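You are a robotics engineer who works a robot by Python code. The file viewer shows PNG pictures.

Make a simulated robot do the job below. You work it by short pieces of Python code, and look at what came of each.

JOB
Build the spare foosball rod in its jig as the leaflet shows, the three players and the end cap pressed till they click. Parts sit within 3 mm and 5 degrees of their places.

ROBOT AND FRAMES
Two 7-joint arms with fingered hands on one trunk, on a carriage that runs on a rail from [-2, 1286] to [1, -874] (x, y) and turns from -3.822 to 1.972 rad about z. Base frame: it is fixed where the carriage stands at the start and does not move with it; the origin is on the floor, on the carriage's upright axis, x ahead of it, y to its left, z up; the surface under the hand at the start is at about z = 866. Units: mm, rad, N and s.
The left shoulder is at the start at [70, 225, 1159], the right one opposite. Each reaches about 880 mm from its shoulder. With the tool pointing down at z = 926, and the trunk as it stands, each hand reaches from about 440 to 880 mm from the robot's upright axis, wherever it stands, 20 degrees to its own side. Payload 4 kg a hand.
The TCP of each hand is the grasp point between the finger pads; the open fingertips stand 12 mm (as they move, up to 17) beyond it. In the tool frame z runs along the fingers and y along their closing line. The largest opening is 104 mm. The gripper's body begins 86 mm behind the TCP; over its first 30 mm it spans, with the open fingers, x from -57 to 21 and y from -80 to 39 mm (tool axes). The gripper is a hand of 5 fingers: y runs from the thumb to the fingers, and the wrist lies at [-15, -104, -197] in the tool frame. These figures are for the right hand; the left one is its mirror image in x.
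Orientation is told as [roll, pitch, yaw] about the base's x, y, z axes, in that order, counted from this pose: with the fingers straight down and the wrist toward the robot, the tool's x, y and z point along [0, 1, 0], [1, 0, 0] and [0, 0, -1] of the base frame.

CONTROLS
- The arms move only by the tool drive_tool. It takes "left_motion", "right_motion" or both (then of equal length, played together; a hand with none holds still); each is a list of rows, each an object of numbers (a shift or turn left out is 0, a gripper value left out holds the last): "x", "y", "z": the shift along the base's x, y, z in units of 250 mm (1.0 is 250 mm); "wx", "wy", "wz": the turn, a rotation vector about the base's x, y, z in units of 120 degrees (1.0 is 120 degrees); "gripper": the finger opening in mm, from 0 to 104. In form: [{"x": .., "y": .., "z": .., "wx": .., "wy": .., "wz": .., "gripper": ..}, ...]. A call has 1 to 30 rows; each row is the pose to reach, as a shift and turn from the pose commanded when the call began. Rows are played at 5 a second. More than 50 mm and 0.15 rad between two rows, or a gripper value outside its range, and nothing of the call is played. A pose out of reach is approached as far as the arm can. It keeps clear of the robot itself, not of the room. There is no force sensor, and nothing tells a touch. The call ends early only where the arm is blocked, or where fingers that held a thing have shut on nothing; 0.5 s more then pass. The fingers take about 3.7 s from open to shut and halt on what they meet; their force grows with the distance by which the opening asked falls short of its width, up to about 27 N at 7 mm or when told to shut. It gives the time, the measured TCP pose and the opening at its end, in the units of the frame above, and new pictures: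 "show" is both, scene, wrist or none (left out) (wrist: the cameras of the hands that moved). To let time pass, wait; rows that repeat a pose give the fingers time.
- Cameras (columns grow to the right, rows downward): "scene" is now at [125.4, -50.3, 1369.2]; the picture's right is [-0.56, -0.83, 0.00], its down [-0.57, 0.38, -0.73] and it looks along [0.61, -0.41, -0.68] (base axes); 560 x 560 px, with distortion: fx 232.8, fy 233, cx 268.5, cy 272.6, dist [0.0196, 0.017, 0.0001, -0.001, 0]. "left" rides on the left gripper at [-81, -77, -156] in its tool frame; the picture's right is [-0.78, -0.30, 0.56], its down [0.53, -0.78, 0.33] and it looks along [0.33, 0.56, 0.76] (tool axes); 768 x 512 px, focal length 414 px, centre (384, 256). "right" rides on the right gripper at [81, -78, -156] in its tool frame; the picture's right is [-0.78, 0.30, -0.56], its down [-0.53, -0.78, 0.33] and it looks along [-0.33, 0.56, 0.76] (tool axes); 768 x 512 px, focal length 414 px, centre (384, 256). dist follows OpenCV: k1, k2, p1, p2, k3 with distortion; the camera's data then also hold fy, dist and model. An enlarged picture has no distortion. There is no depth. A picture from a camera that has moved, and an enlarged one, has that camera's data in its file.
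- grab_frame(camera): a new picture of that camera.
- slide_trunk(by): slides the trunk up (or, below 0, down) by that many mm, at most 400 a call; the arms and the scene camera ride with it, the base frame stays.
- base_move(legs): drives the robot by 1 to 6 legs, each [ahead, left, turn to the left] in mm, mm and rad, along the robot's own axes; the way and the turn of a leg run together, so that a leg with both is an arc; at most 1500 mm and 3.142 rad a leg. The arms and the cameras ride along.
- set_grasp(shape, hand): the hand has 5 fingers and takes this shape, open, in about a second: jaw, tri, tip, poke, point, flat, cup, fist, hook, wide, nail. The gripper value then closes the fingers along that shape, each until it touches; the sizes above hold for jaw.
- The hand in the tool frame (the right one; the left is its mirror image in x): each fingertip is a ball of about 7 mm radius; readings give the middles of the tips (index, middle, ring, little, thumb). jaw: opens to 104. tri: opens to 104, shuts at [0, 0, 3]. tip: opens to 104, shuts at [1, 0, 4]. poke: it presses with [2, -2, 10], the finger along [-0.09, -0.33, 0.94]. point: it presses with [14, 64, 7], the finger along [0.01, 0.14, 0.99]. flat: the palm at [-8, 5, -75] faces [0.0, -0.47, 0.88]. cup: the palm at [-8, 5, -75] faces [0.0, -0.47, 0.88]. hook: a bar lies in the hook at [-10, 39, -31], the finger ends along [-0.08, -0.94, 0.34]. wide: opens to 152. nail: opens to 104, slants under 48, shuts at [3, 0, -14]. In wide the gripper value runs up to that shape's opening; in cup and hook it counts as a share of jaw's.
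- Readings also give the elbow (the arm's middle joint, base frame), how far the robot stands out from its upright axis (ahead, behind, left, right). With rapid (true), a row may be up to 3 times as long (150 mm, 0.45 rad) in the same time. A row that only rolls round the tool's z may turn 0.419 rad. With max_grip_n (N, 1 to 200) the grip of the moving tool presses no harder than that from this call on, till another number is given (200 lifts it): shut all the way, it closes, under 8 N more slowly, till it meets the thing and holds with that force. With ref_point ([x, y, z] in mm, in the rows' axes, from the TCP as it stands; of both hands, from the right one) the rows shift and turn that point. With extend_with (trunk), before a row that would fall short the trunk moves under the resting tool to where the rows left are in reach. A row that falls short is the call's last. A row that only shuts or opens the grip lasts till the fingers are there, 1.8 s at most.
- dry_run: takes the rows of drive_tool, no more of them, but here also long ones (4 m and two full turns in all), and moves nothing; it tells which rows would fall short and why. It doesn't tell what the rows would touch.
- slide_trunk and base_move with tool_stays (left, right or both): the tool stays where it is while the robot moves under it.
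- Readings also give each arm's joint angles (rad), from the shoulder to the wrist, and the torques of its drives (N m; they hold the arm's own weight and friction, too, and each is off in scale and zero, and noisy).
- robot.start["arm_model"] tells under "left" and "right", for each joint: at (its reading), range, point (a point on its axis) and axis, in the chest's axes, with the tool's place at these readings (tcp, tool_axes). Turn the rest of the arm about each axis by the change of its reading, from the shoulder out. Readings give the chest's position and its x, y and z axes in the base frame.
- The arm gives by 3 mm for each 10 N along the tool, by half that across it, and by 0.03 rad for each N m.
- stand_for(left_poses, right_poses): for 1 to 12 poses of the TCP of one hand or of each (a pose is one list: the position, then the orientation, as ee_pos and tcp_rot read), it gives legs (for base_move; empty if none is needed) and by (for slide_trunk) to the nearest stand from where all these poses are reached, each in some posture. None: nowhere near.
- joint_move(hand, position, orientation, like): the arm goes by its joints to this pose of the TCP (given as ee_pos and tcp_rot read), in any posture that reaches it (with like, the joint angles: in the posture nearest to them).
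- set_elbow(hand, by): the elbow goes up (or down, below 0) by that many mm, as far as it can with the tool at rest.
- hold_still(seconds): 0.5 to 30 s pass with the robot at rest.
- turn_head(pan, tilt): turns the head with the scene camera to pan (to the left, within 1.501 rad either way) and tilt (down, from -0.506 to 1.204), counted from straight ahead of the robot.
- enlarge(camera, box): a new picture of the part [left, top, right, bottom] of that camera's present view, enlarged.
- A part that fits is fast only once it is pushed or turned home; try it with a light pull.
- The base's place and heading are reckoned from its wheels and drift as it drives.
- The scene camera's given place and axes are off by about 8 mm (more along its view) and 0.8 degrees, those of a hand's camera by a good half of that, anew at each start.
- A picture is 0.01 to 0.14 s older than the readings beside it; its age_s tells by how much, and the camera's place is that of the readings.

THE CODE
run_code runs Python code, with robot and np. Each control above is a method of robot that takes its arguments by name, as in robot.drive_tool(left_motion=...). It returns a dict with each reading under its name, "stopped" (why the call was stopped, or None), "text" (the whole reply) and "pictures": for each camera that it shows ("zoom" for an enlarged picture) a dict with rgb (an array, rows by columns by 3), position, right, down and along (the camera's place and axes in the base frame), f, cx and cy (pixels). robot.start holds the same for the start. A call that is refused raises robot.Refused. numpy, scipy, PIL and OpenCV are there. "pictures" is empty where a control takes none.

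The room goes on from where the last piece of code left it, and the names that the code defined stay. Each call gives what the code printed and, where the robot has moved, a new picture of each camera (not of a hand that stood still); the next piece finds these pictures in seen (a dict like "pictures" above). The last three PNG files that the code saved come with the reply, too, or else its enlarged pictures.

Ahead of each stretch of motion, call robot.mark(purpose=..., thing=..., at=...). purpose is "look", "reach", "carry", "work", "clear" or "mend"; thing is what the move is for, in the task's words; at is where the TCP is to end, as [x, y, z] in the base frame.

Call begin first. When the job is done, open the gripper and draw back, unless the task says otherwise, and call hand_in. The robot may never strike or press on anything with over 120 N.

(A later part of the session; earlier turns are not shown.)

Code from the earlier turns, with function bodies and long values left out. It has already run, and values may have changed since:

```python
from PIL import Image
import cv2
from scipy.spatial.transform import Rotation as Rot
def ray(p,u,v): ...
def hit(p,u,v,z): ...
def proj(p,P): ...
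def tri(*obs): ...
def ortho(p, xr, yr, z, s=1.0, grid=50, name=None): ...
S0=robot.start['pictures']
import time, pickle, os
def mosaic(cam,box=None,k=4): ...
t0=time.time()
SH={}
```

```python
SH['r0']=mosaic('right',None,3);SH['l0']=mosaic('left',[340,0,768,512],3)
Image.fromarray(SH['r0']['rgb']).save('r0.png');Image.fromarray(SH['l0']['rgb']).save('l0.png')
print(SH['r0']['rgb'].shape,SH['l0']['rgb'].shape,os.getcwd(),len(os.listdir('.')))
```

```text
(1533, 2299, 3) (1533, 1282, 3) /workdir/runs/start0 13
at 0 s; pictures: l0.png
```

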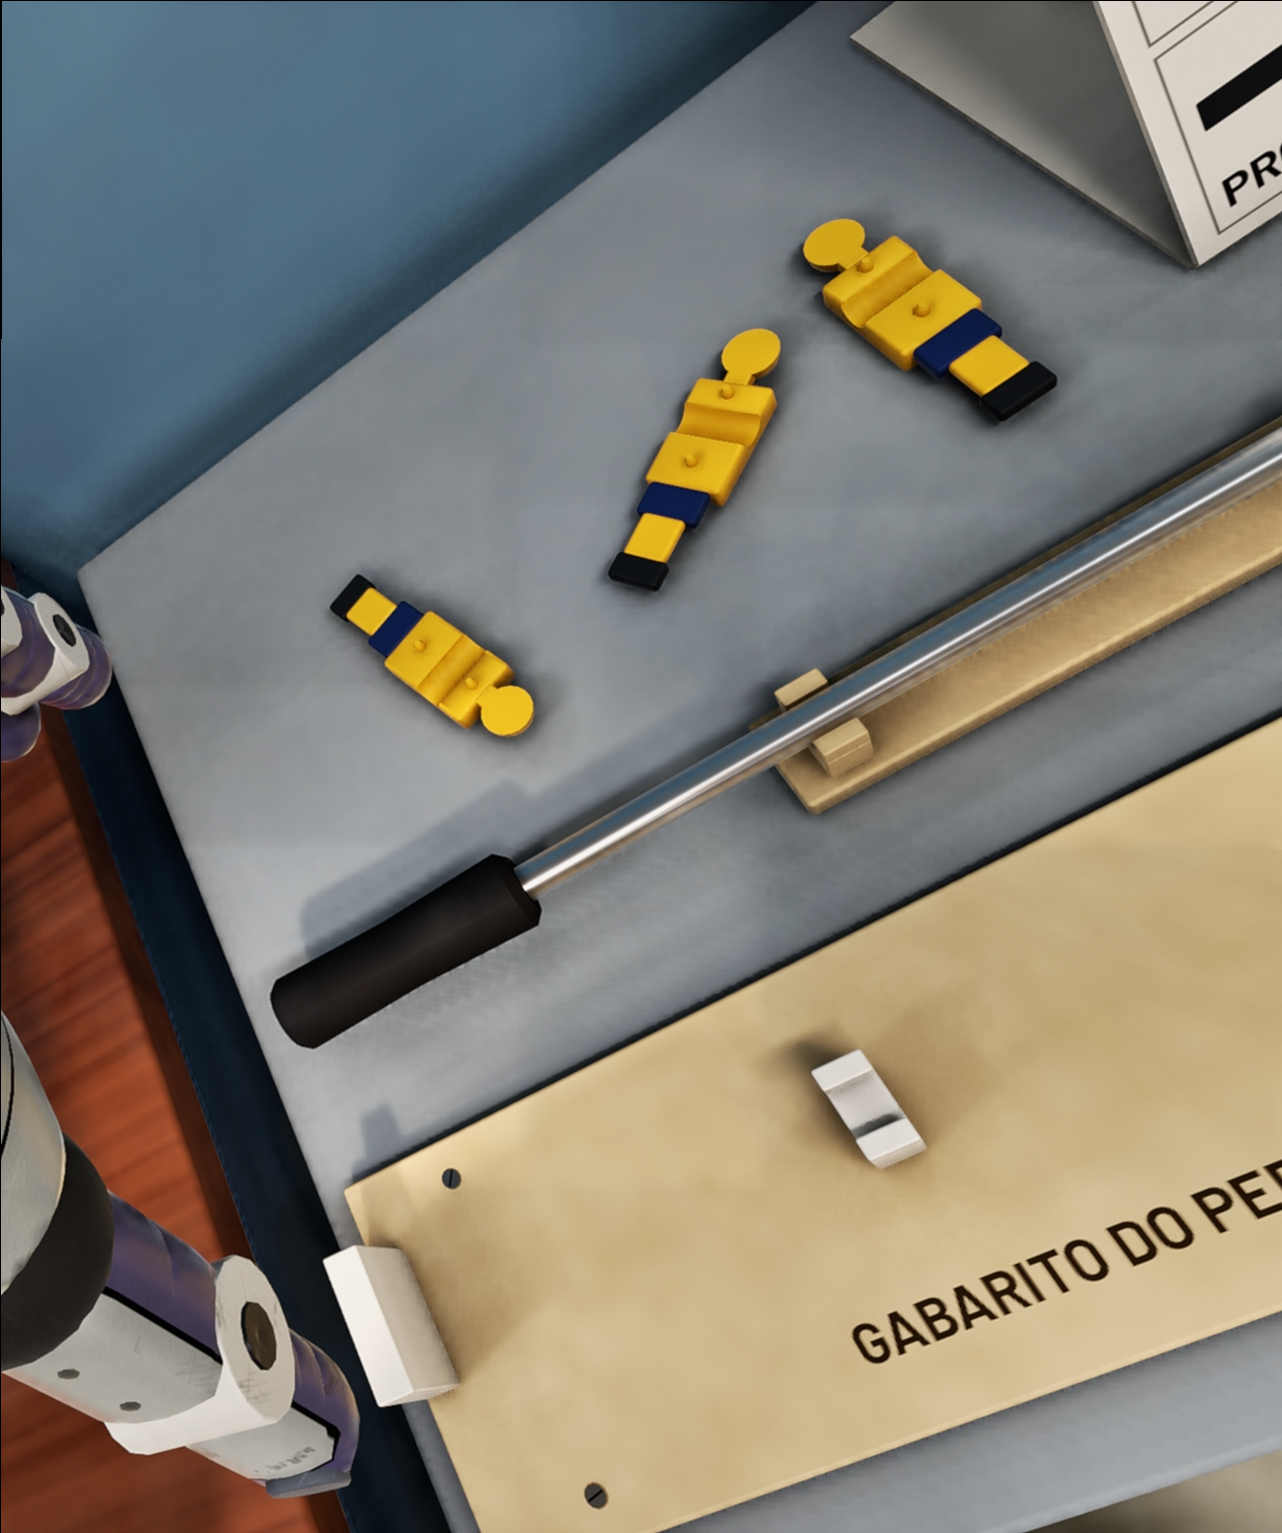

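View /workdir/runs/start0/s0.png

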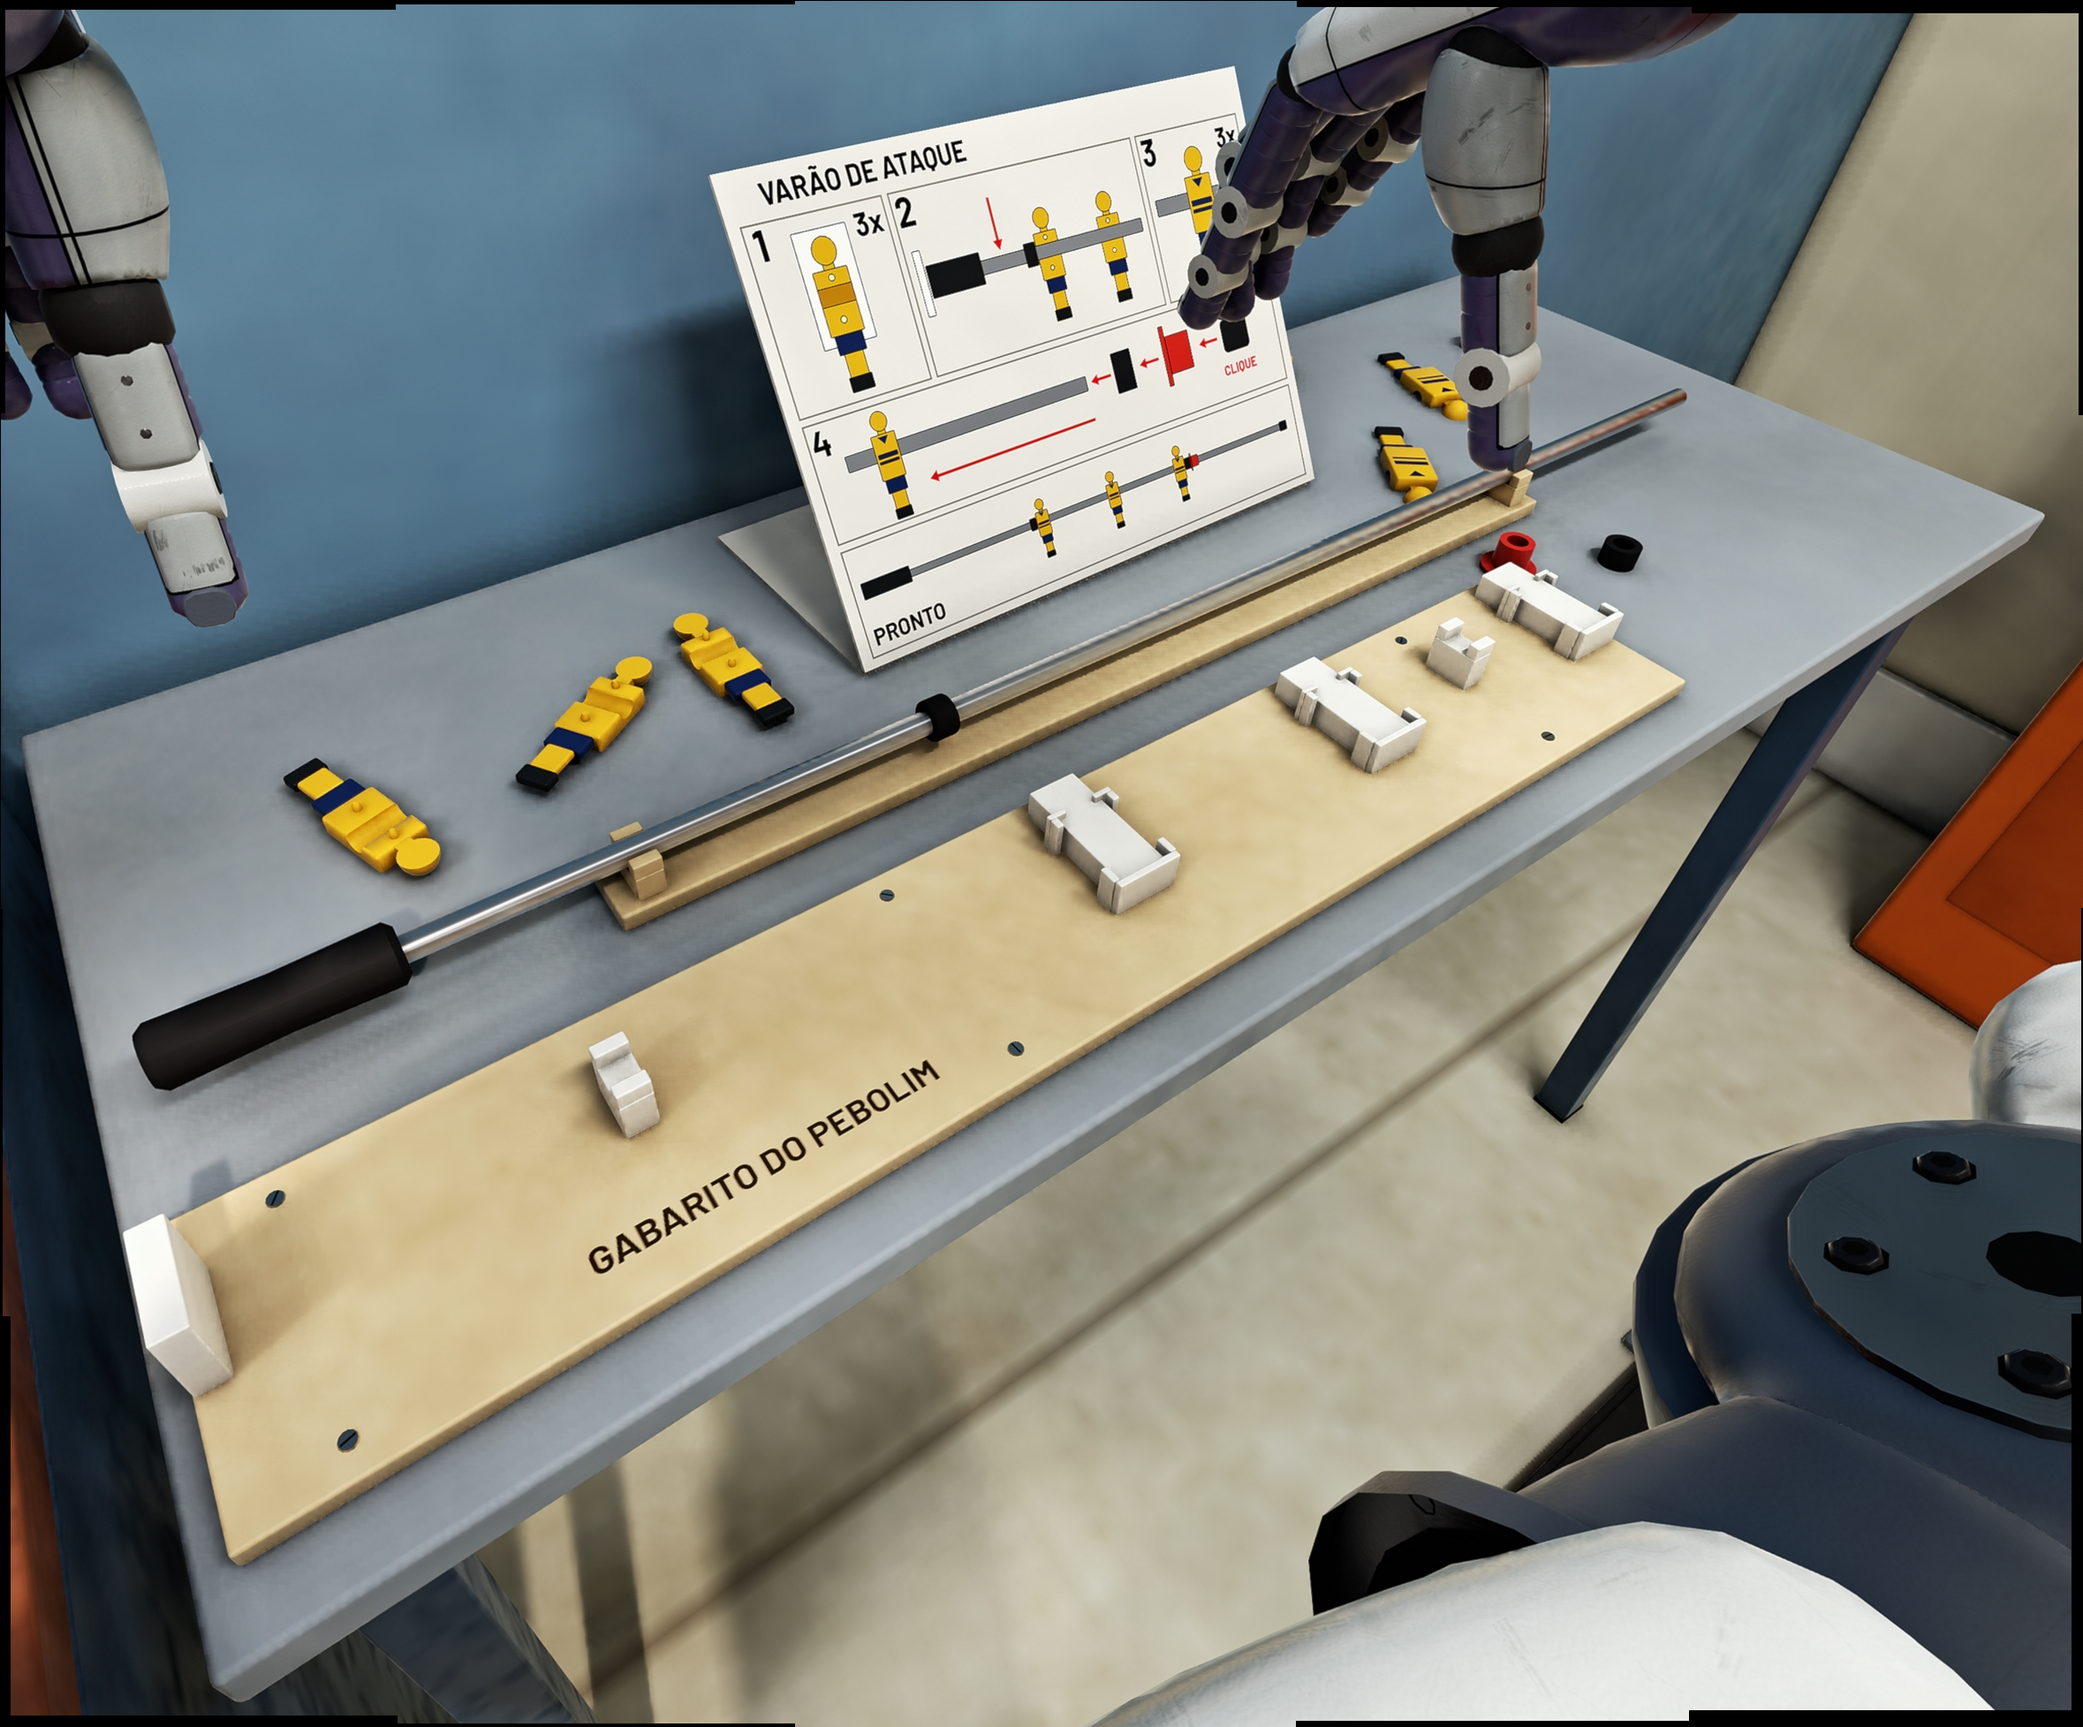

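View /workdir/runs/start0/r0.png

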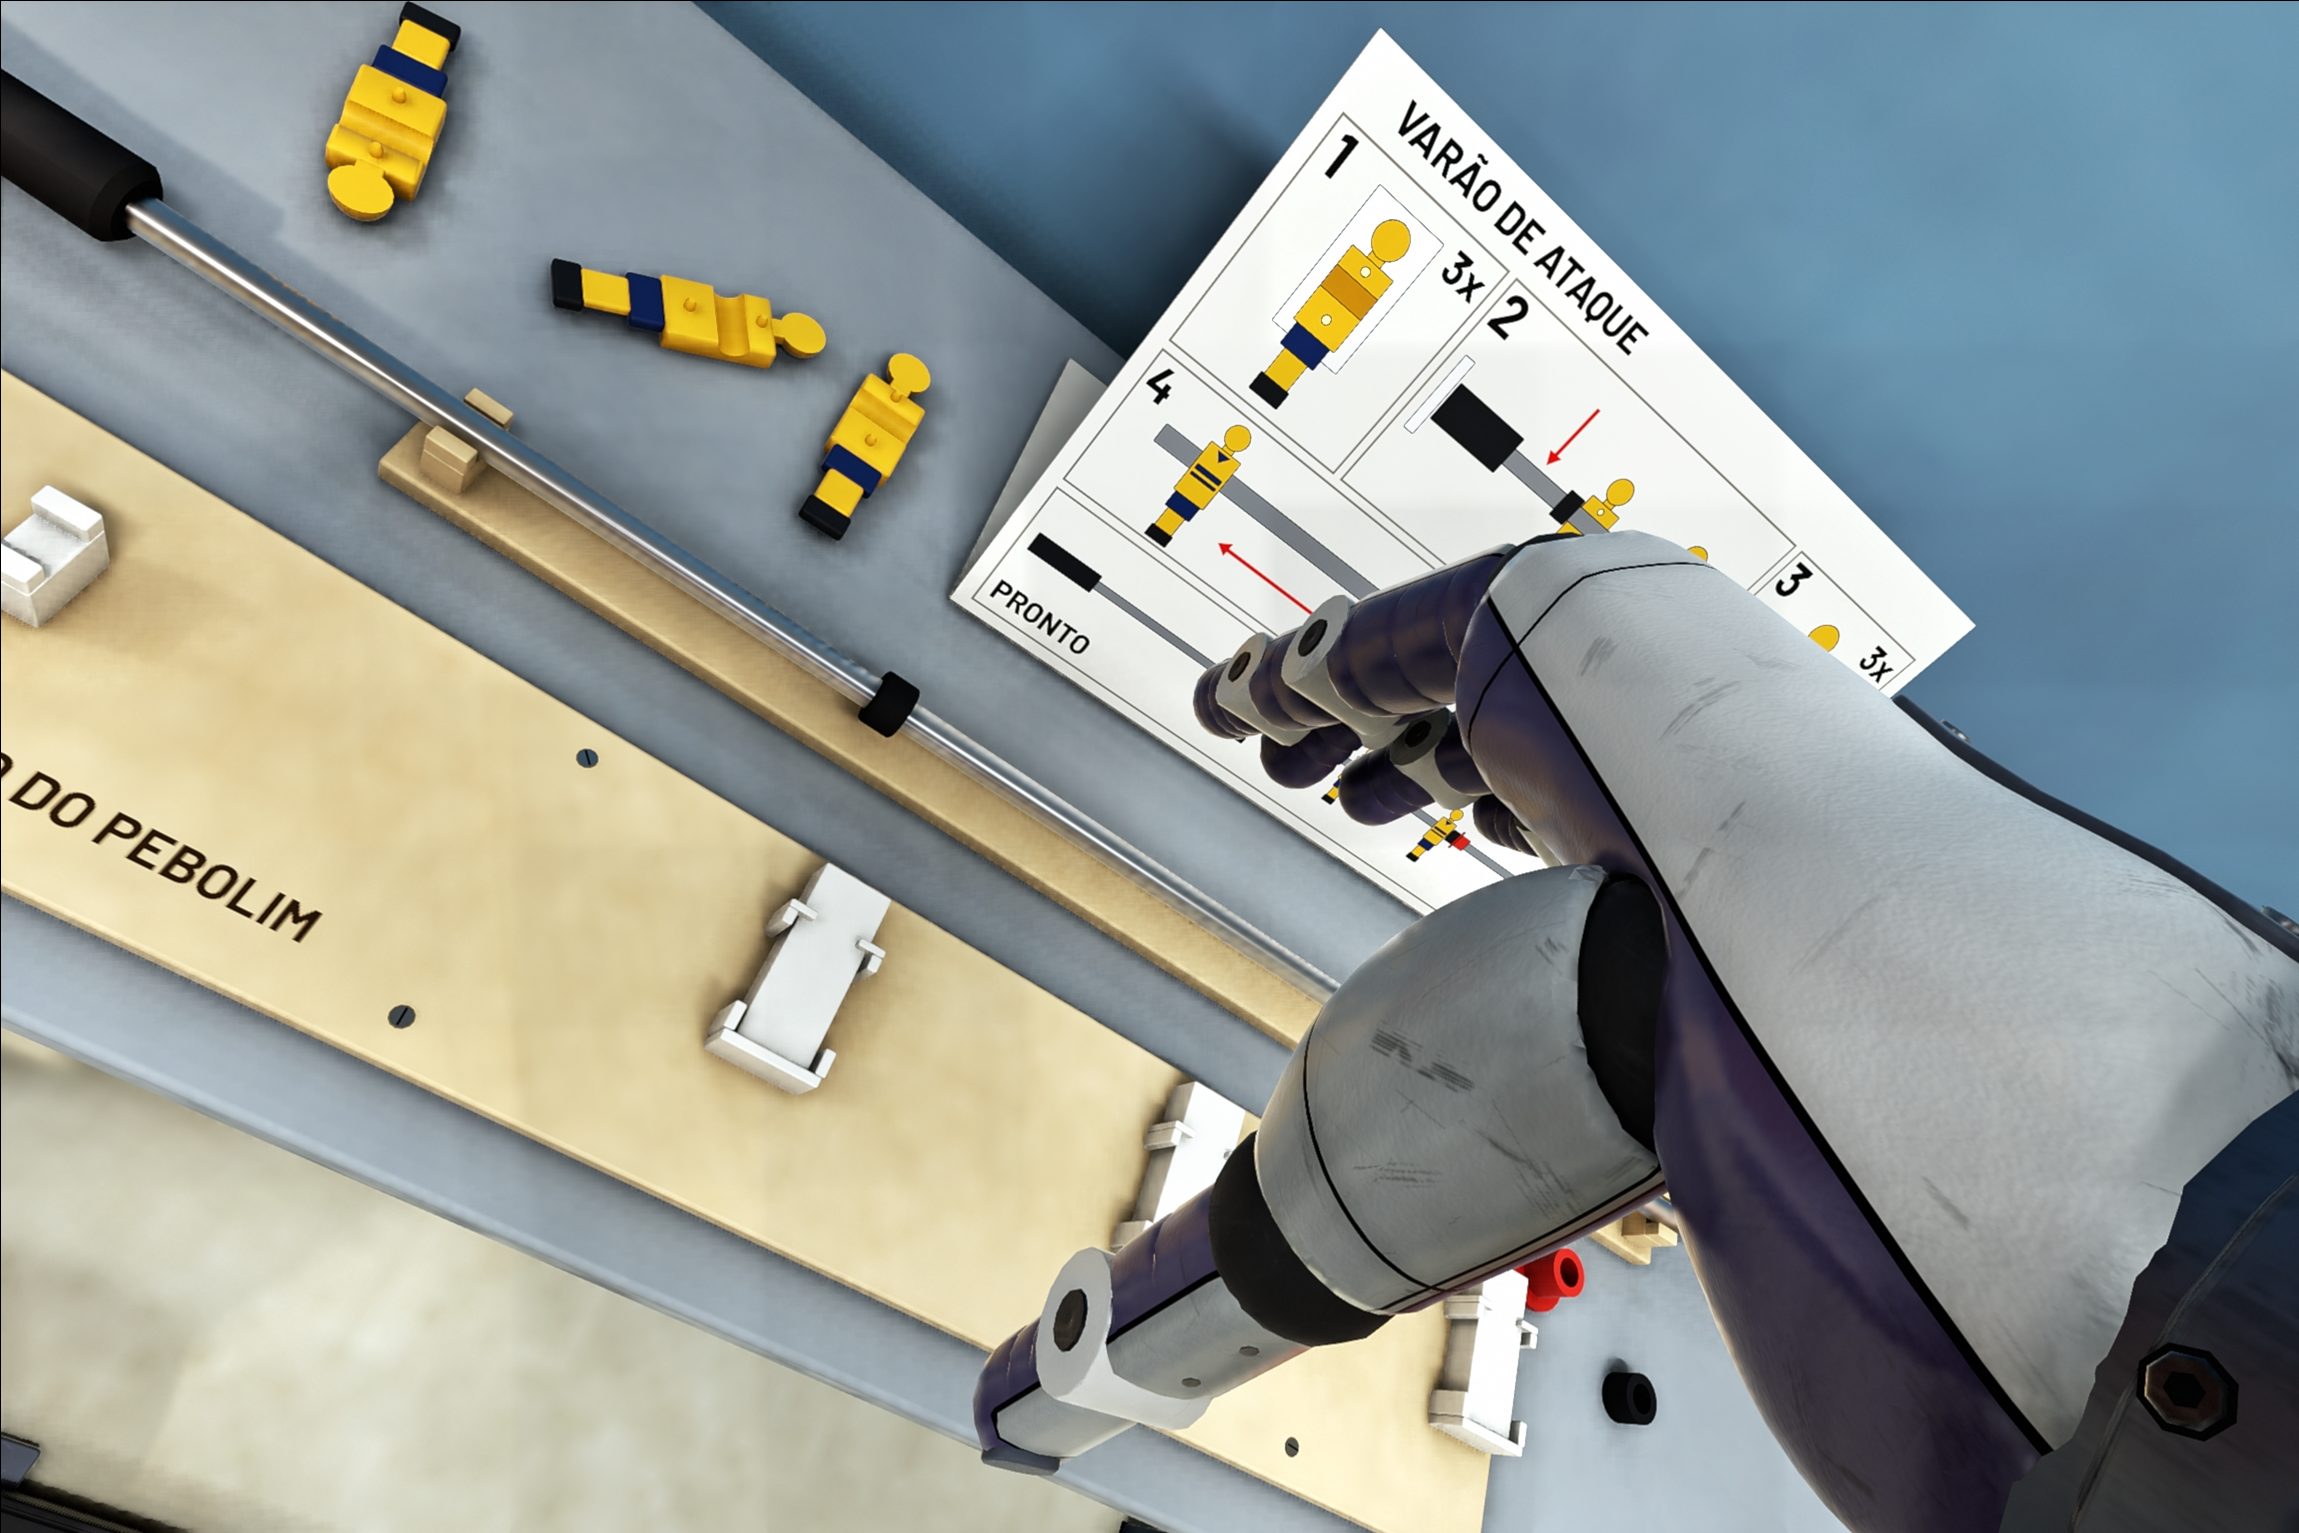

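```python
from scipy.optimize import least_squares
for k in SH: SH[k]['stand']=0
CAL={c:np.zeros(6) for c in ('scene','left','right')}
STAND={0:np.zeros(3)}; STPOS={0:np.zeros(2)}
SN={}
def Rn(p):
    R=np.stack([p['right'],p['down'],p['along']],1);U,_,V=np.linalg.svd(R);return U@V
def standT(s,st=None):
    d=STAND[s] if st is None else st
    R=Rot.from_rotvec([0,0,d[2]]).as_matrix();c=np.r_[STPOS[s],0]
    return R,c-R@c+np.r_[d[:2],0]
def cpose(p,cal=None,st=None,sn=None):
    cal=CAL[p['cam']] if cal is None else cal
    if 'Rn' not in p: p['Rn']=Rn(p)
    R=p['Rn'];o=p['position']+R@cal[3:];R=R@Rot.from_rotvec(cal[:3]).as_matrix()
    if sn is not None:
        o=o+sn[3:];R=Rot.from_rotvec(sn[:3]).as_matrix()@R
    A,b=standT(p['stand'],st)
    return A@R,A@o+b
def C(k,use_sn=True):
    p=SH[k] if isinstance(k,str) else k
    R,o=cpose(p,sn=SN.get(k if isinstance(k,str) else p.get('shot')) if use_sn else None)
    q=dict(p);q.update(position=o,right=R[:,0],down=R[:,1],along=R[:,2]);return q
OBS={} # name -> {shot:(u,v)}
LM={};LN={}
k=2358/2100
def addobs(n,s,u,v): OBS.setdefault(n,{})[s]=np.array([u,v],float)
def screw(s,u,v,r=22):
    im=SH[s]['rgb'];u0,v0=int(u)-r,int(v)-r
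    if u0<0 or v0<0: return None
    c=im[v0:v0+2*r+1,u0:u0+2*r+1,0].astype(float)
    bg=np.median(np.r_[c[0],c[-1],c[:,0],c[:,-1]]);fg=np.median(c[c<bg*0.7])
    m=(c<(bg+fg)/2).astype(np.uint8)
    cs,_=cv2.findContours(m,cv2.RETR_EXTERNAL,cv2.CHAIN_APPROX_NONE);cc=max(cs,key=cv2.contourArea)
    M=cv2.moments(cv2.convexHull(cc));return u0+M['m10']/M['m00'],v0+M['m01']/M['m00']
for n,s,u,v in [('A1','s0',277*k,1208*k),('A2','s0',350*k,1451*k),('B1','s0',894*k,902*k),('B2','s0',1024*k,1057*k),('C1','s0',1412*k,645*k),('C2','s0',1560*k,742*k),('A1','l0',451,1178),('A2','l0',596,1495),('B1','r0',587,758),('B2','r0',401,1016),('C2','r0',1291,1447)]:
    q=screw(s,u,v);addobs('scr'+n,s,*q);print(n,s,np.array(q)-[u,v])
man={'H1':[(421,861),(506,710),(360,191)],'H2':[(638,675),(750,352),(802,334)],'H3':[(696,630),(834,243),(908,372)],
'Lbl':[(871,678),(1198,266),(951,599)],'Ltl':[(717,176),None,(1381,28)],'Ltr':[(1244,67),None,(1975,626)],'Lback':[(724,542),(850,37),(1070,359)]}
for n,o in man.items():
    for s,q in zip(('s0','l0','r0'),o):
        if q: addobs('m'+n,s,*(np.array(q)*(k if s=='s0' else 1)))
for n,o in OBS.items():
    if len(o)>1: LM[n],e=tri(*[(C(s),*q) for s,q in o.items()]);print(n,LM[n],e)
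    else: s=list(o)[0];LM[n]=hit(C(s),*o[s],876)
from scipy.sparse import lil_matrix
GL={'zb':876.0}
SNP=[0.0003,0.15]
def BA(verbose=True):
    names=[n for n in OBS if len(OBS[n])>1]
    shots=sorted({s for n in names for s in OBS[n]})
    cams=list(CAL);sts=[s for s in STAND if s!=0]
    x0=np.concatenate([CAL[c] for c in cams]+[STAND[s] for s in sts]+[SN.get(s,np.zeros(6)) for s in shots]+[[GL['zb']]]+[LM[n] for n in names])
    i_st=18;i_sn=i_st+3*len(sts);i_z=i_sn+6*len(shots);i_p=i_z+1
    per={s:([i for i,n in enumerate(names) if s in OBS[n]]) for s in shots}
    uv={s:np.array([OBS[names[i]][s] for i in per[s]]) for s in shots}
    sg={s:np.array([1.5 if names[i][0]=='m' else 0.6 for i in per[s]])*max(1,SH[s]['f']/1300) for s in shots}
    onb=[i for i,n in enumerate(names) if n[:3]=='txt'];scr=[i for i,n in enumerate(names) if n[:3]=='scr']
    def res(x,parts=False):
        P=x[i_p:].reshape(-1,3);out=[];pp={}
        for j,s in enumerate(shots):
            p=SH[s];ci=cams.index(p['cam']);st=np.zeros(3) if p['stand']==0 else x[i_st+3*sts.index(p['stand']):][:3]
            R,o=cpose(p,x[6*ci:6*ci+6],st,x[i_sn+6*j:i_sn+6*j+6])
            q=(P[per[s]]-o)@R
            e=np.stack([p['f']*q[:,0]/q[:,2]+p['cx'],p['f']*q[:,1]/q[:,2]+p['cy']],1)-uv[s]
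            pp[s]=e;e=e/sg[s][:,None];nn=np.linalg.norm(e,axis=1,keepdims=True)
            out.append((e/(1+(nn/3)**2)**0.25).ravel())
        if parts: return pp
        for ci,c in enumerate(cams):
            a=1 if c=='scene' else 0.6
            out.append(x[6*ci:6*ci+6]/(a*np.array([0.012,0.012,0.012,6,6,9])))
        for j,s in enumerate(sts): out.append(x[i_st+3*j:i_st+3*j+3]/[8,15,0.02])
        for j,s in enumerate(shots): out.append(x[i_sn+6*j:i_sn+6*j+6]/([SNP[0]]*3+[SNP[1]]*3))
        out.append((P[onb,2]-x[i_z])/0.1);out.append((P[scr,2]-x[i_z]-0.3)/0.2);out.append([(x[i_z]-877)/10])
        return np.concatenate(out)
    x=x0.copy()
    for it in range(8):
        r=res(x);J=np.zeros((len(r),len(x)))
        for i in range(i_p):
            d=np.zeros(len(x));d[i]=1e-5;J[:,i]=(res(x+d)-r)/1e-5
        # points: rows depend on one point only
        rowpt=np.concatenate([np.repeat(per[s],2) for s in shots]+[np.full(i_z,-1),onb,scr,[-1]]).astype(int)
        for a in range(3):
            d=np.zeros(len(x));d[i_p+a::3]=1e-4;g=(res(x+d)-r)/1e-4
            m=np.where(rowpt>=0)[0];J[m,i_p+3*rowpt[m]+a]=g[m]
        H=J.T@J;dx=-np.linalg.solve(H+1e-9*np.eye(len(x)),J.T@r);x+=dx
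        if np.abs(dx).max()<2e-3: break
    sd=np.sqrt(np.diag(np.linalg.inv(H+1e-9*np.eye(len(x)))))
    for ci,c in enumerate(cams): CAL[c]=x[6*ci:6*ci+6].copy()
    for j,s in enumerate(sts): STAND[s]=x[i_st+3*j:i_st+3*j+3].copy()
    for j,s in enumerate(shots): SN[s]=x[i_sn+6*j:i_sn+6*j+6].copy()
    GL['zb']=x[i_z]
    for i,n in enumerate(names): LM[n]=x[i_p+3*i:i_p+3*i+3].copy()
    if verbose:
        sc=np.array([1000]*3+[1]*3)
        for ci,c in enumerate(cams): print(c,CAL[c]*sc,'sd',sd[6*ci:6*ci+6]*sc)
        for j,s in enumerate(sts): print('stand',s,STAND[s]*[1,1,1000],sd[i_st+3*j:i_st+3*j+3]*[1,1,1000])
        pp=res(x,True)
        for s in shots[-40:]: print(s,len(per[s]),'rms %.2f'%np.sqrt((pp[s]**2).mean()),SN[s]*sc)
        print('zb %.2f +- %.2f'%(GL['zb'],sd[i_z]))
BA()
for n in LM: print(n,LM[n])
```

```text
A1 s0 [0.35 0.49]
A2 s0 [0.4  0.82]
B1 s0 [-0.18  0.38]
B2 s0 [-0.33 -0.03]
C1 s0 [-14.07 -18.23]
C2 s0 [ 0.26 -0.14]
A1 l0 [0.05 0.34]
A2 l0 [-0.77  0.35]
B1 r0 [-0.25 -0.14]
B2 r0 [0.28 0.29]
C2 r0 [ 0.4  -0.37]
scrA1 [481.61  26.26 866.92] [10.0, 10.0]
scrA2 [368.26  25.25 871.74] [10.4, 10.4]
scrB1 [ 499.2  -284.52  834.31] [6.3, 6.3]
scrB2 [ 379.76 -283.83  838.33] [6.5, 6.5]
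scrC2 [ 379.63 -707.92  832.59] [8.3, 8.3]
mH1 [657.26 -84.96 847.12] [11.9, 8.9, 3.3]
mH2 [ 744.69 -253.64  845.1 ] [12.7, 11.1, 2.8]
mH3 [ 765.44 -305.67  847.58] [13.0, 11.6, 2.3]
mLbl [ 660.82 -380.92  844.61] [14.5, 11.3, 3.5]
mLtl [ 853.26 -383.83 1099.57] [1.5, 1.5]
mLtr [ 990.97 -967.32 1045.73] [0.0, 0.0]
mLback [ 871.09 -378.51  832.92] [13.0, 12.2, 2.7]
scene [ 8.79  7.16 -4.13  4.74 -1.72  0.28] sd [6.43 5.4  4.48 3.51 4.37 4.75]
left [-2.26  2.61 -1.63  2.09 -1.09  6.43] sd [5.56 6.19 5.06 3.14 3.07 3.62]
right [ 3.34 -0.52  3.56 -0.76 -1.71 -9.52] sd [5.11 5.26 4.96 3.14 2.94 3.41]
l0 7 rms 14.23 [-0.    0.    0.    0.   -0.   -0.01]
r0 10 rms 4.12 [ 0.01 -0.01 -0.   -0.    0.01  0.01]
s0 12 rms 7.16 [-0.01 -0.   -0.   -0.   -0.    0.  ]
zb 870.76 +- 7.72
scrA1 [480.83  17.97 871.06]
scrA2 [370.11  18.12 871.06]
scrB1 [ 482.05 -279.92  871.05]
scrB2 [ 369.75 -279.96  871.06]
scrC1 [ 486.81 -653.32  876.  ]
scrC2 [ 367.73 -677.99  871.05]
mH1 [639.33 -88.68 873.07]
mH2 [ 725.6  -250.22  868.63]
mH3 [ 746.89 -300.6   869.91]
mLbl [ 650.93 -376.27  859.94]
mLtl [ 808.96 -373.05 1124.13]
mLtr [ 859.44 -842.07 1107.07]
mLback [ 848.17 -370.9   856.53]
at 0 s; pictures: none, as the robot has not moved
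```

```python
addobs('scrC1','s0',*screw('s0',1412*k,645*k,12))
for i in range(6): BA(False)
BA()
for n in LM: print(n,LM[n])
```

```text
scene [12.76 10.51 -6.99  9.28 -0.88  3.62] sd [4.96 4.4  3.82 2.95 3.67 4.49]
left [-2.37  2.18  3.23 -1.25 -0.32  6.49] sd [4.66 5.57 4.35 3.01 2.88 3.35]
right [ 4.43 -0.54  2.91 -0.4  -0.59 -5.  ] sd [4.52 4.35 4.6  2.99 2.82 3.25]
l0 7 rms 0.40 [ 0.    0.01 -0.    0.    0.   -0.  ]
r0 10 rms 0.35 [ 0.01 -0.01  0.   -0.    0.    0.  ]
s0 12 rms 0.43 [-0.01 -0.   -0.   -0.   -0.01 -0.  ]
zb 876.22 +- 7.54
scrA1 [477.9   14.95 876.51]
scrA2 [368.38  15.41 876.52]
scrB1 [ 476.89 -284.57  876.51]
scrB2 [ 367.19 -284.23  876.52]
scrC1 [ 486.81 -653.32  876.  ]
scrC2 [ 365.77 -677.41  876.52]
mH1 [636.57 -93.27 875.72]
mH2 [ 719.45 -253.01  873.97]
mH3 [ 739.58 -302.47  876.  ]
mLbl [ 645.32 -376.35  866.3 ]
mLtl [ 792.09 -372.06 1128.97]
mLtr [ 808.07 -793.59 1125.88]
mLback [ 838.13 -371.11  863.69]
at 0 s; pictures: none, as the robot has not moved
```

```python
def patch(p,P,ex,ey,h,s):
    g=np.arange(-round(h*s),round(h*s)+1)/s
    G=P+g[None,:,None]*ex+g[:,None,None]*ey
    uv=proj(p,G).astype(np.float32);H,W=p['rgb'].shape[:2]
    if uv.min()<2 or uv[...,0].max()>W-3 or uv[...,1].max()>H-3: return None
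    x0,y0=int(uv[...,0].min())-2,int(uv[...,1].min())-2
    c=p['rgb'][y0:int(uv[...,1].max())+4,x0:int(uv[...,0].max())+4].astype(np.float32).mean(2)
    sc=np.linalg.norm(uv[0,1]-uv[0,0])
    if sc>1.2: c=cv2.GaussianBlur(c,(0,0),0.4*sc)
    return cv2.GaussianBlur(cv2.remap(c,uv[...,0]-x0,uv[...,1]-y0,cv2.INTER_LINEAR),(0,0),0.35*s)
def match(n,shot,search=4,thr=0.9,off=np.zeros(3)):
    ref,ex,ey,h=LN[n];s=5
    pr=C(ref);o,d=ray(pr,*OBS[n][ref]);nn=np.cross(ex,ey);P=o+d*((LM[n]-o)@nn)/(d@nn)
    T=patch(pr,P,ex,ey,h,s);p=C(shot)
    vd=P-p['position']
    if abs(vd@nn)/np.linalg.norm(vd)<0.3: return None
    I=patch(p,P+off,ex,ey,h+search,s)
    if I is None or T is None: return None
    R=cv2.matchTemplate(I,T,cv2.TM_CCOEFF_NORMED);_,mx,_,(i,j)=cv2.minMaxLoc(R)
    if mx<thr or min(i,j)==0 or max(i,j)==R.shape[0]-1: return None
    f=lambda a,b,c:0.5*(a-c)/(a-2*b+c)
    a=(i+f(*R[j,i-1:i+2]))/s-search;b=(j+f(*R[j-1:j+2,i]))/s-search
    addobs(n,shot,*proj(p,P+off+a*ex+b*ey));return a,b,mx
def seed(prefix,ref,P0,ex,ey,w,h,N,md):
    s=4;G=P0+(np.arange(0,w*s)/s)[None,:,None]*ex+(np.arange(0,h*s)/s)[:,None,None]*ey
    p=C(ref);uv=proj(p,G).astype(np.float32);im=cv2.remap(p['rgb'],uv[...,0],uv[...,1],cv2.INTER_LINEAR)
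    g=cv2.cvtColor(im,cv2.COLOR_RGB2GRAY)
    mask=(cv2.blur(g,(80,80))>125).astype(np.uint8)
    pts=cv2.goodFeaturesToTrack(g,N,0.08,md*s,mask=mask,blockSize=25)[:,0]
    for i,(a,b) in enumerate(pts):
        n=f'{prefix}{i}';LM[n]=P0+a/s*ex+b/s*ey;LN[n]=(ref,ex,ey,8);addobs(n,ref,*proj(p,LM[n]))
    return im
EX,EY,EZ=np.eye(3)
lx=LM['mLtr']-LM['mLtl'];lx/=np.linalg.norm(lx);ly=LM['mLbl']-LM['mLtl'];ly-=lx*(ly@lx);ly/=np.linalg.norm(ly)
im=seed('lf','s0',LM['mLtl'],lx,ly,420,300,50,20);Image.fromarray(im).save('leaf.png')
seed('txt','s0',np.array([395,-80,GL['zb']]),-EY,-EX,175,35,9,16)
for n in ['A1','A2','B1','B2','C1','C2']: LN['scr'+n]=('s0',-EY,-EX,6.5)
LM['scrC1']=hit(C('s0'),*OBS['scrC1']['s0'],GL['zb']+.3)
def matchall(shot,search=4,verbose=True,**kw):
    out={}
    for n in LN:
        if LN[n][0]!=shot:
            r=match(n,shot,search,**kw)
            if r: out[n]=r
    if verbose:
        for pre in ('lf','txt','scr'):
            a=np.array([v for n,v in out.items() if n.startswith(pre)])
            if len(a): print(shot,pre,len(a),np.median(a,0),a.std(0))
    return out
for s in ('l0','r0'): matchall(s)
BA();BA(False)
a=ortho(C('l0'),(615,765),(-345,-35),876,5,grid=10,name='a.png')
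b=np.hstack([ortho(C(s),(390,500),(-435,-360),907,7,grid=10) for s in ('r0','s0')]);Image.fromarray(b).save('b.png')
```

```text
l0 lf 1 [-0.15  0.78  1.  ] [0. 0. 0.]
l0 txt 5 [-0.49  0.08  0.99] [0.05 0.02 0.  ]
l0 scr 1 [0.   0.07 0.99] [0. 0. 0.]
r0 lf 33 [-0.1   0.33  0.99] [0.43 0.2  0.01]
r0 txt 3 [-0.37  0.08  1.  ] [0.03 0.01 0.  ]
r0 scr 3 [ 0.01 -0.09  0.99] [0.07 0.06 0.  ]
scene [15.62 11.21 -7.1   8.83  0.23  3.71] sd [3.71 3.91 3.57 2.82 3.2  4.38]
left [-2.37  1.48  2.68 -1.14 -1.35  5.61] sd [4.22 4.56 4.09 2.91 2.64 3.22]
right [ 5.71  2.8   2.32 -1.07 -0.43 -5.41] sd [4.05 3.18 3.9  2.81 2.69 3.18]
l0 13 rms 0.30 [ 0.    0.01 -0.    0.    0.   -0.  ]
r0 46 rms 0.18 [ 0.   -0.01  0.   -0.    0.    0.  ]
s0 53 rms 0.22 [-0.01 -0.   -0.   -0.   -0.   -0.  ]
zb 876.30 +- 7.44
at 0 s; pictures: leaf.png, a.png, b.png
```

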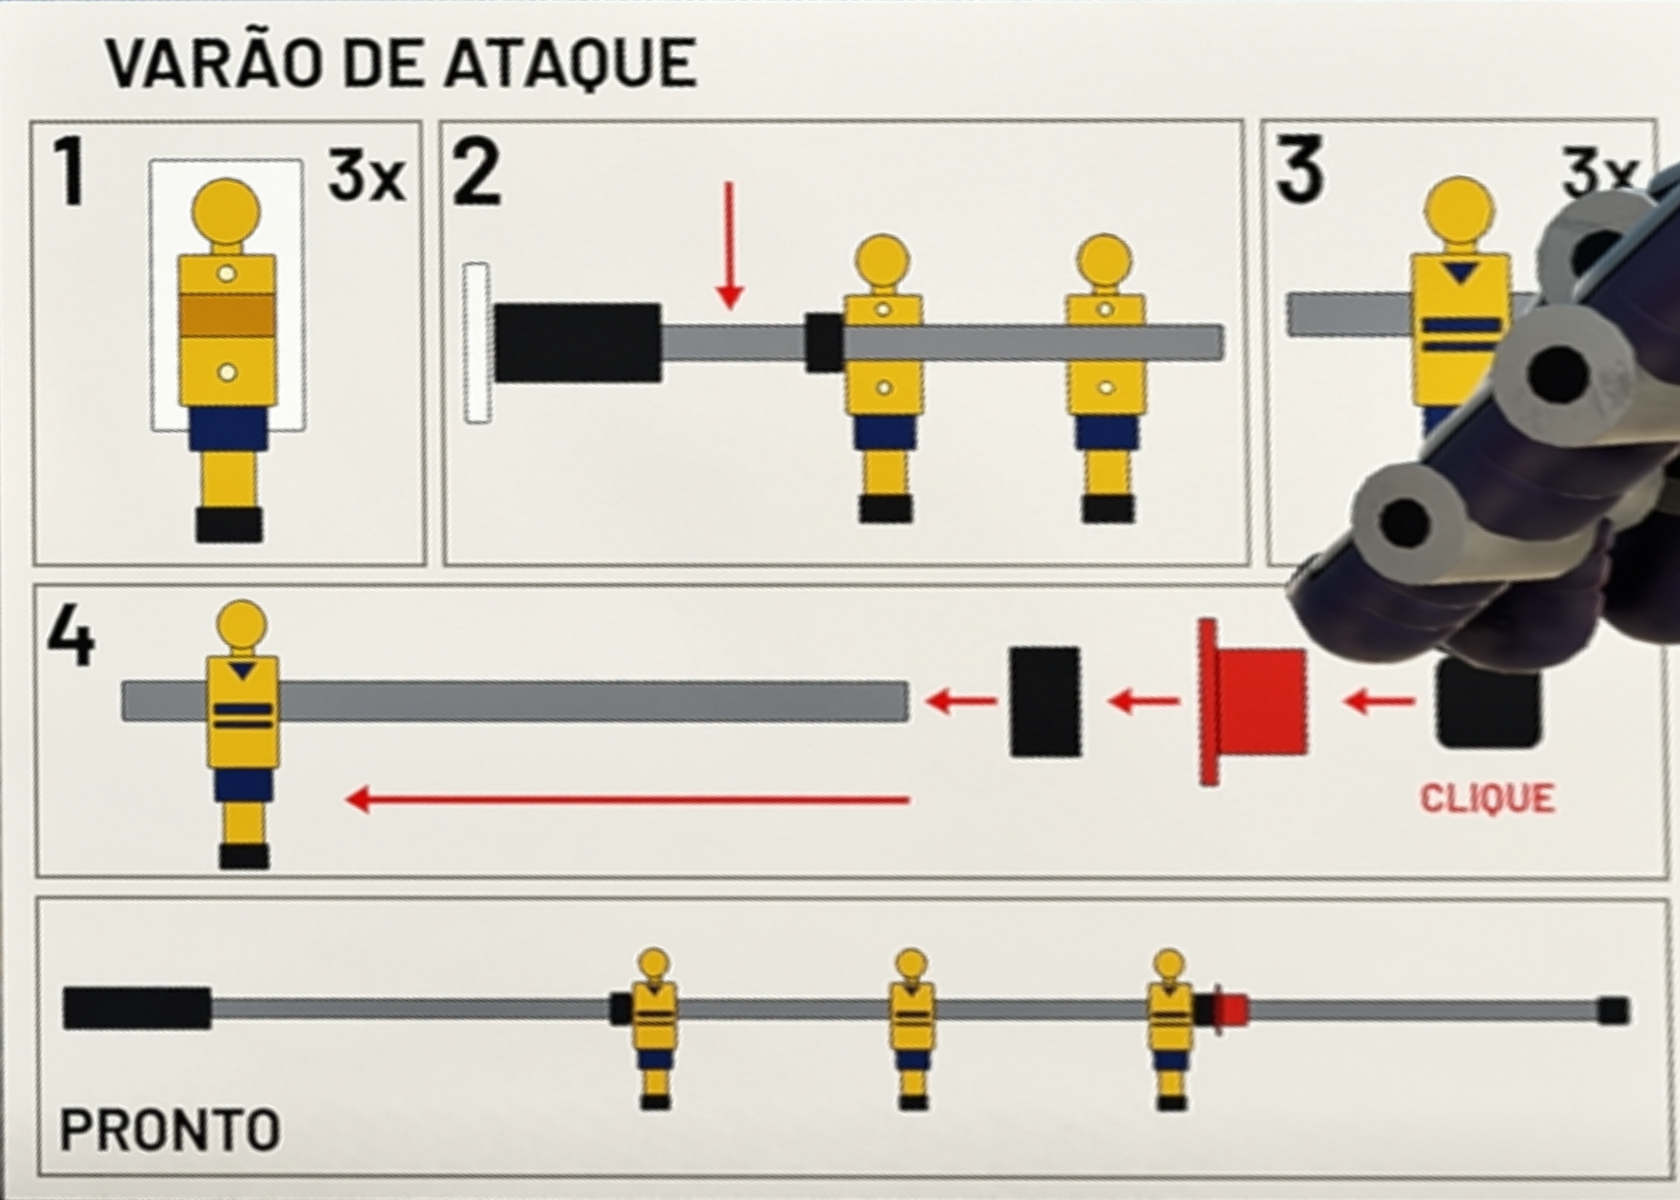

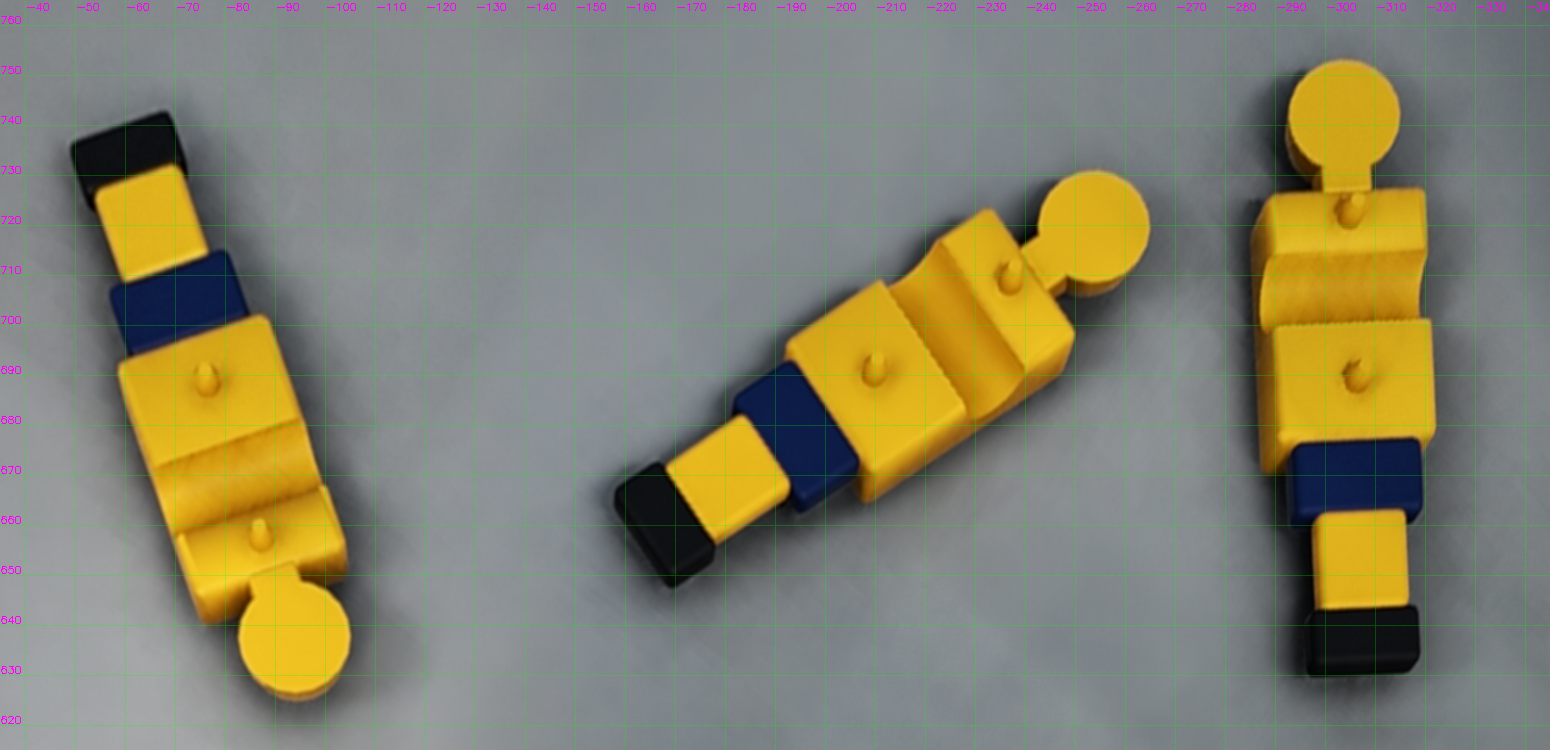

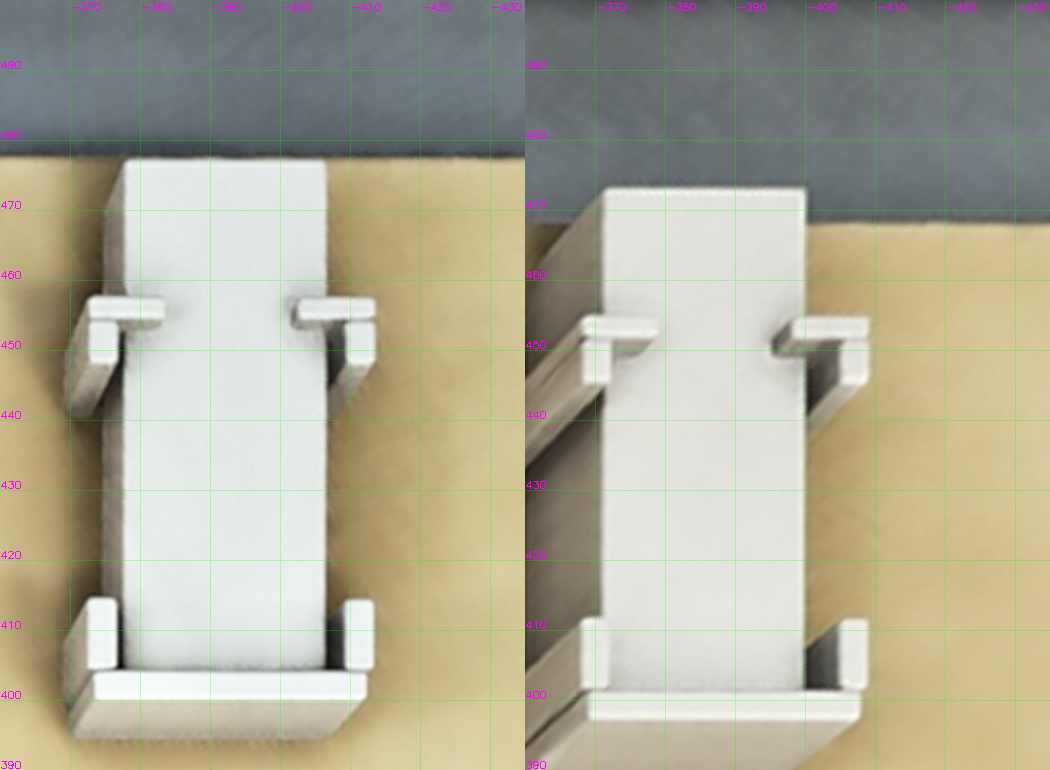

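```python
R0=np.array([[0,1,0],[1,0,0],[0,0,-1.]]).T
def Rz(d): return Rot.from_euler('z',d,degrees=True).as_matrix()
def Rx(d): return Rot.from_euler('x',d,degrees=True).as_matrix()
def Ry(d): return Rot.from_euler('y',d,degrees=True).as_matrix()
def Rrpy(r): return Rot.from_euler('xyz',r).as_matrix()@R0
def row(p0,Ra,p,Rb,g=None):
    d=(np.asarray(p)-p0)/250;w=Rot.from_matrix(Rb@Ra.T).as_rotvec()/np.radians(120)
    r=dict(x=d[0],y=d[1],z=d[2],wx=w[0],wy=w[1],wz=w[2]);r={a:float(b) for a,b in r.items()}
    if g is not None: r['gripper']=float(g)
    return r
AM=robot.start['arm_model']
CMD={h:(np.array(AM[h]['tcp'])+[0,0,1159],R0.copy()) for h in ('left','right')}
def dry(h,poses,off=(0,0,0)):
    rows=[row(*CMD[h],np.asarray(p)-off,R) for p,R in poses]
    return robot.dry_run(**{h+'_motion':rows})
Y=lambda a:Rz(a)@R0
r=dry('left',[((690,-305,950),Y(-88)),((690,-305,878),Y(-88)),((690,-305,970),Y(-88)),((420,-395,970),Y(-90)),((420,-395,905),Y(-90))],(0,-450,0))
print(r)
def FK(h,q,full=False):
    m=AM[h];R=np.eye(3);t=np.zeros(3);pts=[];axs=[]
    for i in range(7):
        a=np.array(m['axis'][i]);a/=np.linalg.norm(a);p=np.array(m['point'][i])
        pts.append(R@p+t);axs.append(R@a)
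        Q=cv2.Rodrigues(a*(q[i]-m['at'][i]))[0];t=t+R@(p-Q@p);R=R@Q
    P=R@np.array(m['tcp'])+t;T=R@np.array(m['tool_axes']).T
    return (P,T,np.array(pts),np.array(axs)) if full else (P,T)
for h in AM:
    P,T,pts,axs=FK(h,AM[h]['at'],True);print(np.linalg.norm(pts[3]-pts[1]),np.linalg.norm(pts[5]-pts[3]),T.T@(pts[5]-P))
for h,sx in (('left',-1),('right',1)):
    p=S0[h];P,T=FK(h,AM[h]['at']);print(T.T@(p['position']-P-[0,0,1159]),'\n',(T.T@Rn(p)*1000))
```

```text
{'stopped': None, 'text': 'left hand would fall short: row 1, 2, 3, 4, 5 (row 1: joint 7 at its end (1 is at the shoulder); short by 168.0 mm and 0.646 rad; another posture of the arm reaches the last pose; with extend_with the robot looks for a place from which the rows are in reach)\nleft fingertips at the last pose, as now bent (base frame): [[414.0, -3.0, 902.0], [431.0, -4.0, 901.0], [448.0, -5.0, 905.0], [463.0, -2.0, 924.0], [420.0, 114.0, 903.0]]', 'left hand would fall short': 'row 1, 2, 3, 4, 5 (row 1: joint 7 at its end (1 is at the shoulder); short by 168.0 mm and 0.646 rad; another posture of the arm reaches the last pose; with extend_with the robot looks for a place from which the rows are in reach)', 'left fingertips at the last pose, as now bent (base frame)': [[414.0, -3.0, 902.0], [431.0, -4.0, 901.0], [448.0, -5.0, 905.0], [463.0, -2.0, 924.0], [420.0, 114.0, 903.0]], 'pictures': {}}
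340.5462964121031 320.6776262853397 [  15.   -104.52 -197.29]
340.55857058661724 320.5444274979679 [ -15.06 -104.52 -197.19]
[ -81.    -77.23 -155.78] 
 [[-776.95  534.    333.45]
 [-295.76 -777.16  555.47]
 [ 555.77  332.95  761.75]]
[  81.53  -77.6  -156.28] 
 [[-775.5  -535.59 -334.29]
 [ 295.86 -776.03  556.99]
 [-557.74  333.04  760.27]]
at 0 s; pictures: scene
```

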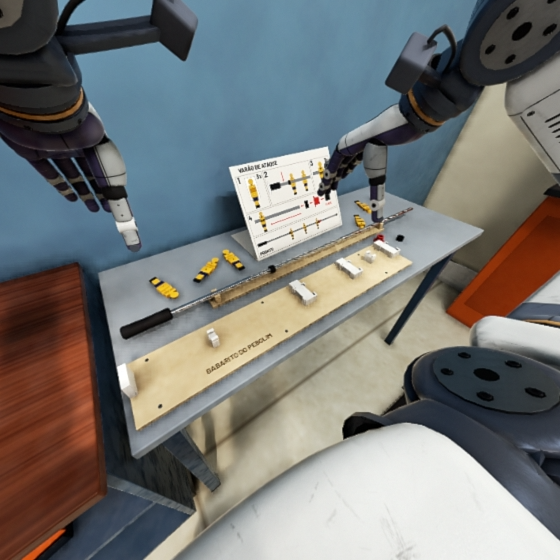

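```python
def rod(a,th):
    a=np.asarray(a,float);a=a/np.linalg.norm(a);th=np.asarray(th,float)
    K=np.array([[0,-a[2],a[1]],[a[2],0,-a[0]],[-a[1],a[0],0]])
    return np.eye(3)+np.sin(th)[...,None,None]*K+(1-np.cos(th))[...,None,None]*(K@K)
Z={}
for h in AM:
    P,T,pts,axs=FK(h,np.zeros(7),True);Z[h]=(P,T,pts,axs);print(h,P,'\n',T,'\n',pts,'\n',axs)
```

```text
left [  34.64  209.93 -880.47] 
 [[ 0.   0.8 -0.6]
 [ 1.  -0.  -0. ]
 [-0.  -0.6 -0.8]] 
 [[  70.    155.      0.  ]
 [  70.    225.      0.  ]
 [  70.02  224.96 -102.  ]
 [  89.93  224.96 -339.96]
 [  69.94  224.97 -442.42]
 [  69.89  224.92 -660.01]
 [  69.89  224.95 -715.07]] 
 [[ 0. -1.  0.]
 [ 1.  0. -0.]
 [-0. -0.  1.]
 [ 0. -1.  0.]
 [ 0.  0.  1.]
 [ 0. -1.  0.]
 [ 0.  0.  1.]]
right [  34.95 -209.96 -880.27] 
 [[-0.   0.8 -0.6]
 [ 1.   0.   0. ]
 [ 0.  -0.6 -0.8]] 
 [[  70.   -155.      0.  ]
 [  70.   -225.      0.  ]
 [  70.02 -225.05 -101.97]
 [  90.04 -225.06 -339.97]
 [  70.06 -225.   -442.33]
 [  70.15 -225.02 -659.89]
 [  70.17 -225.04 -714.87]] 
 [[ 0. -1.  0.]
 [-1.  0. -0.]
 [ 0. -0. -1.]
 [-0. -1.  0.]
 [ 0.  0. -1.]
 [-0. -1.  0.]
 [ 0. -0. -1.]]
at 0 s; pictures: none, as the robot has not moved
```

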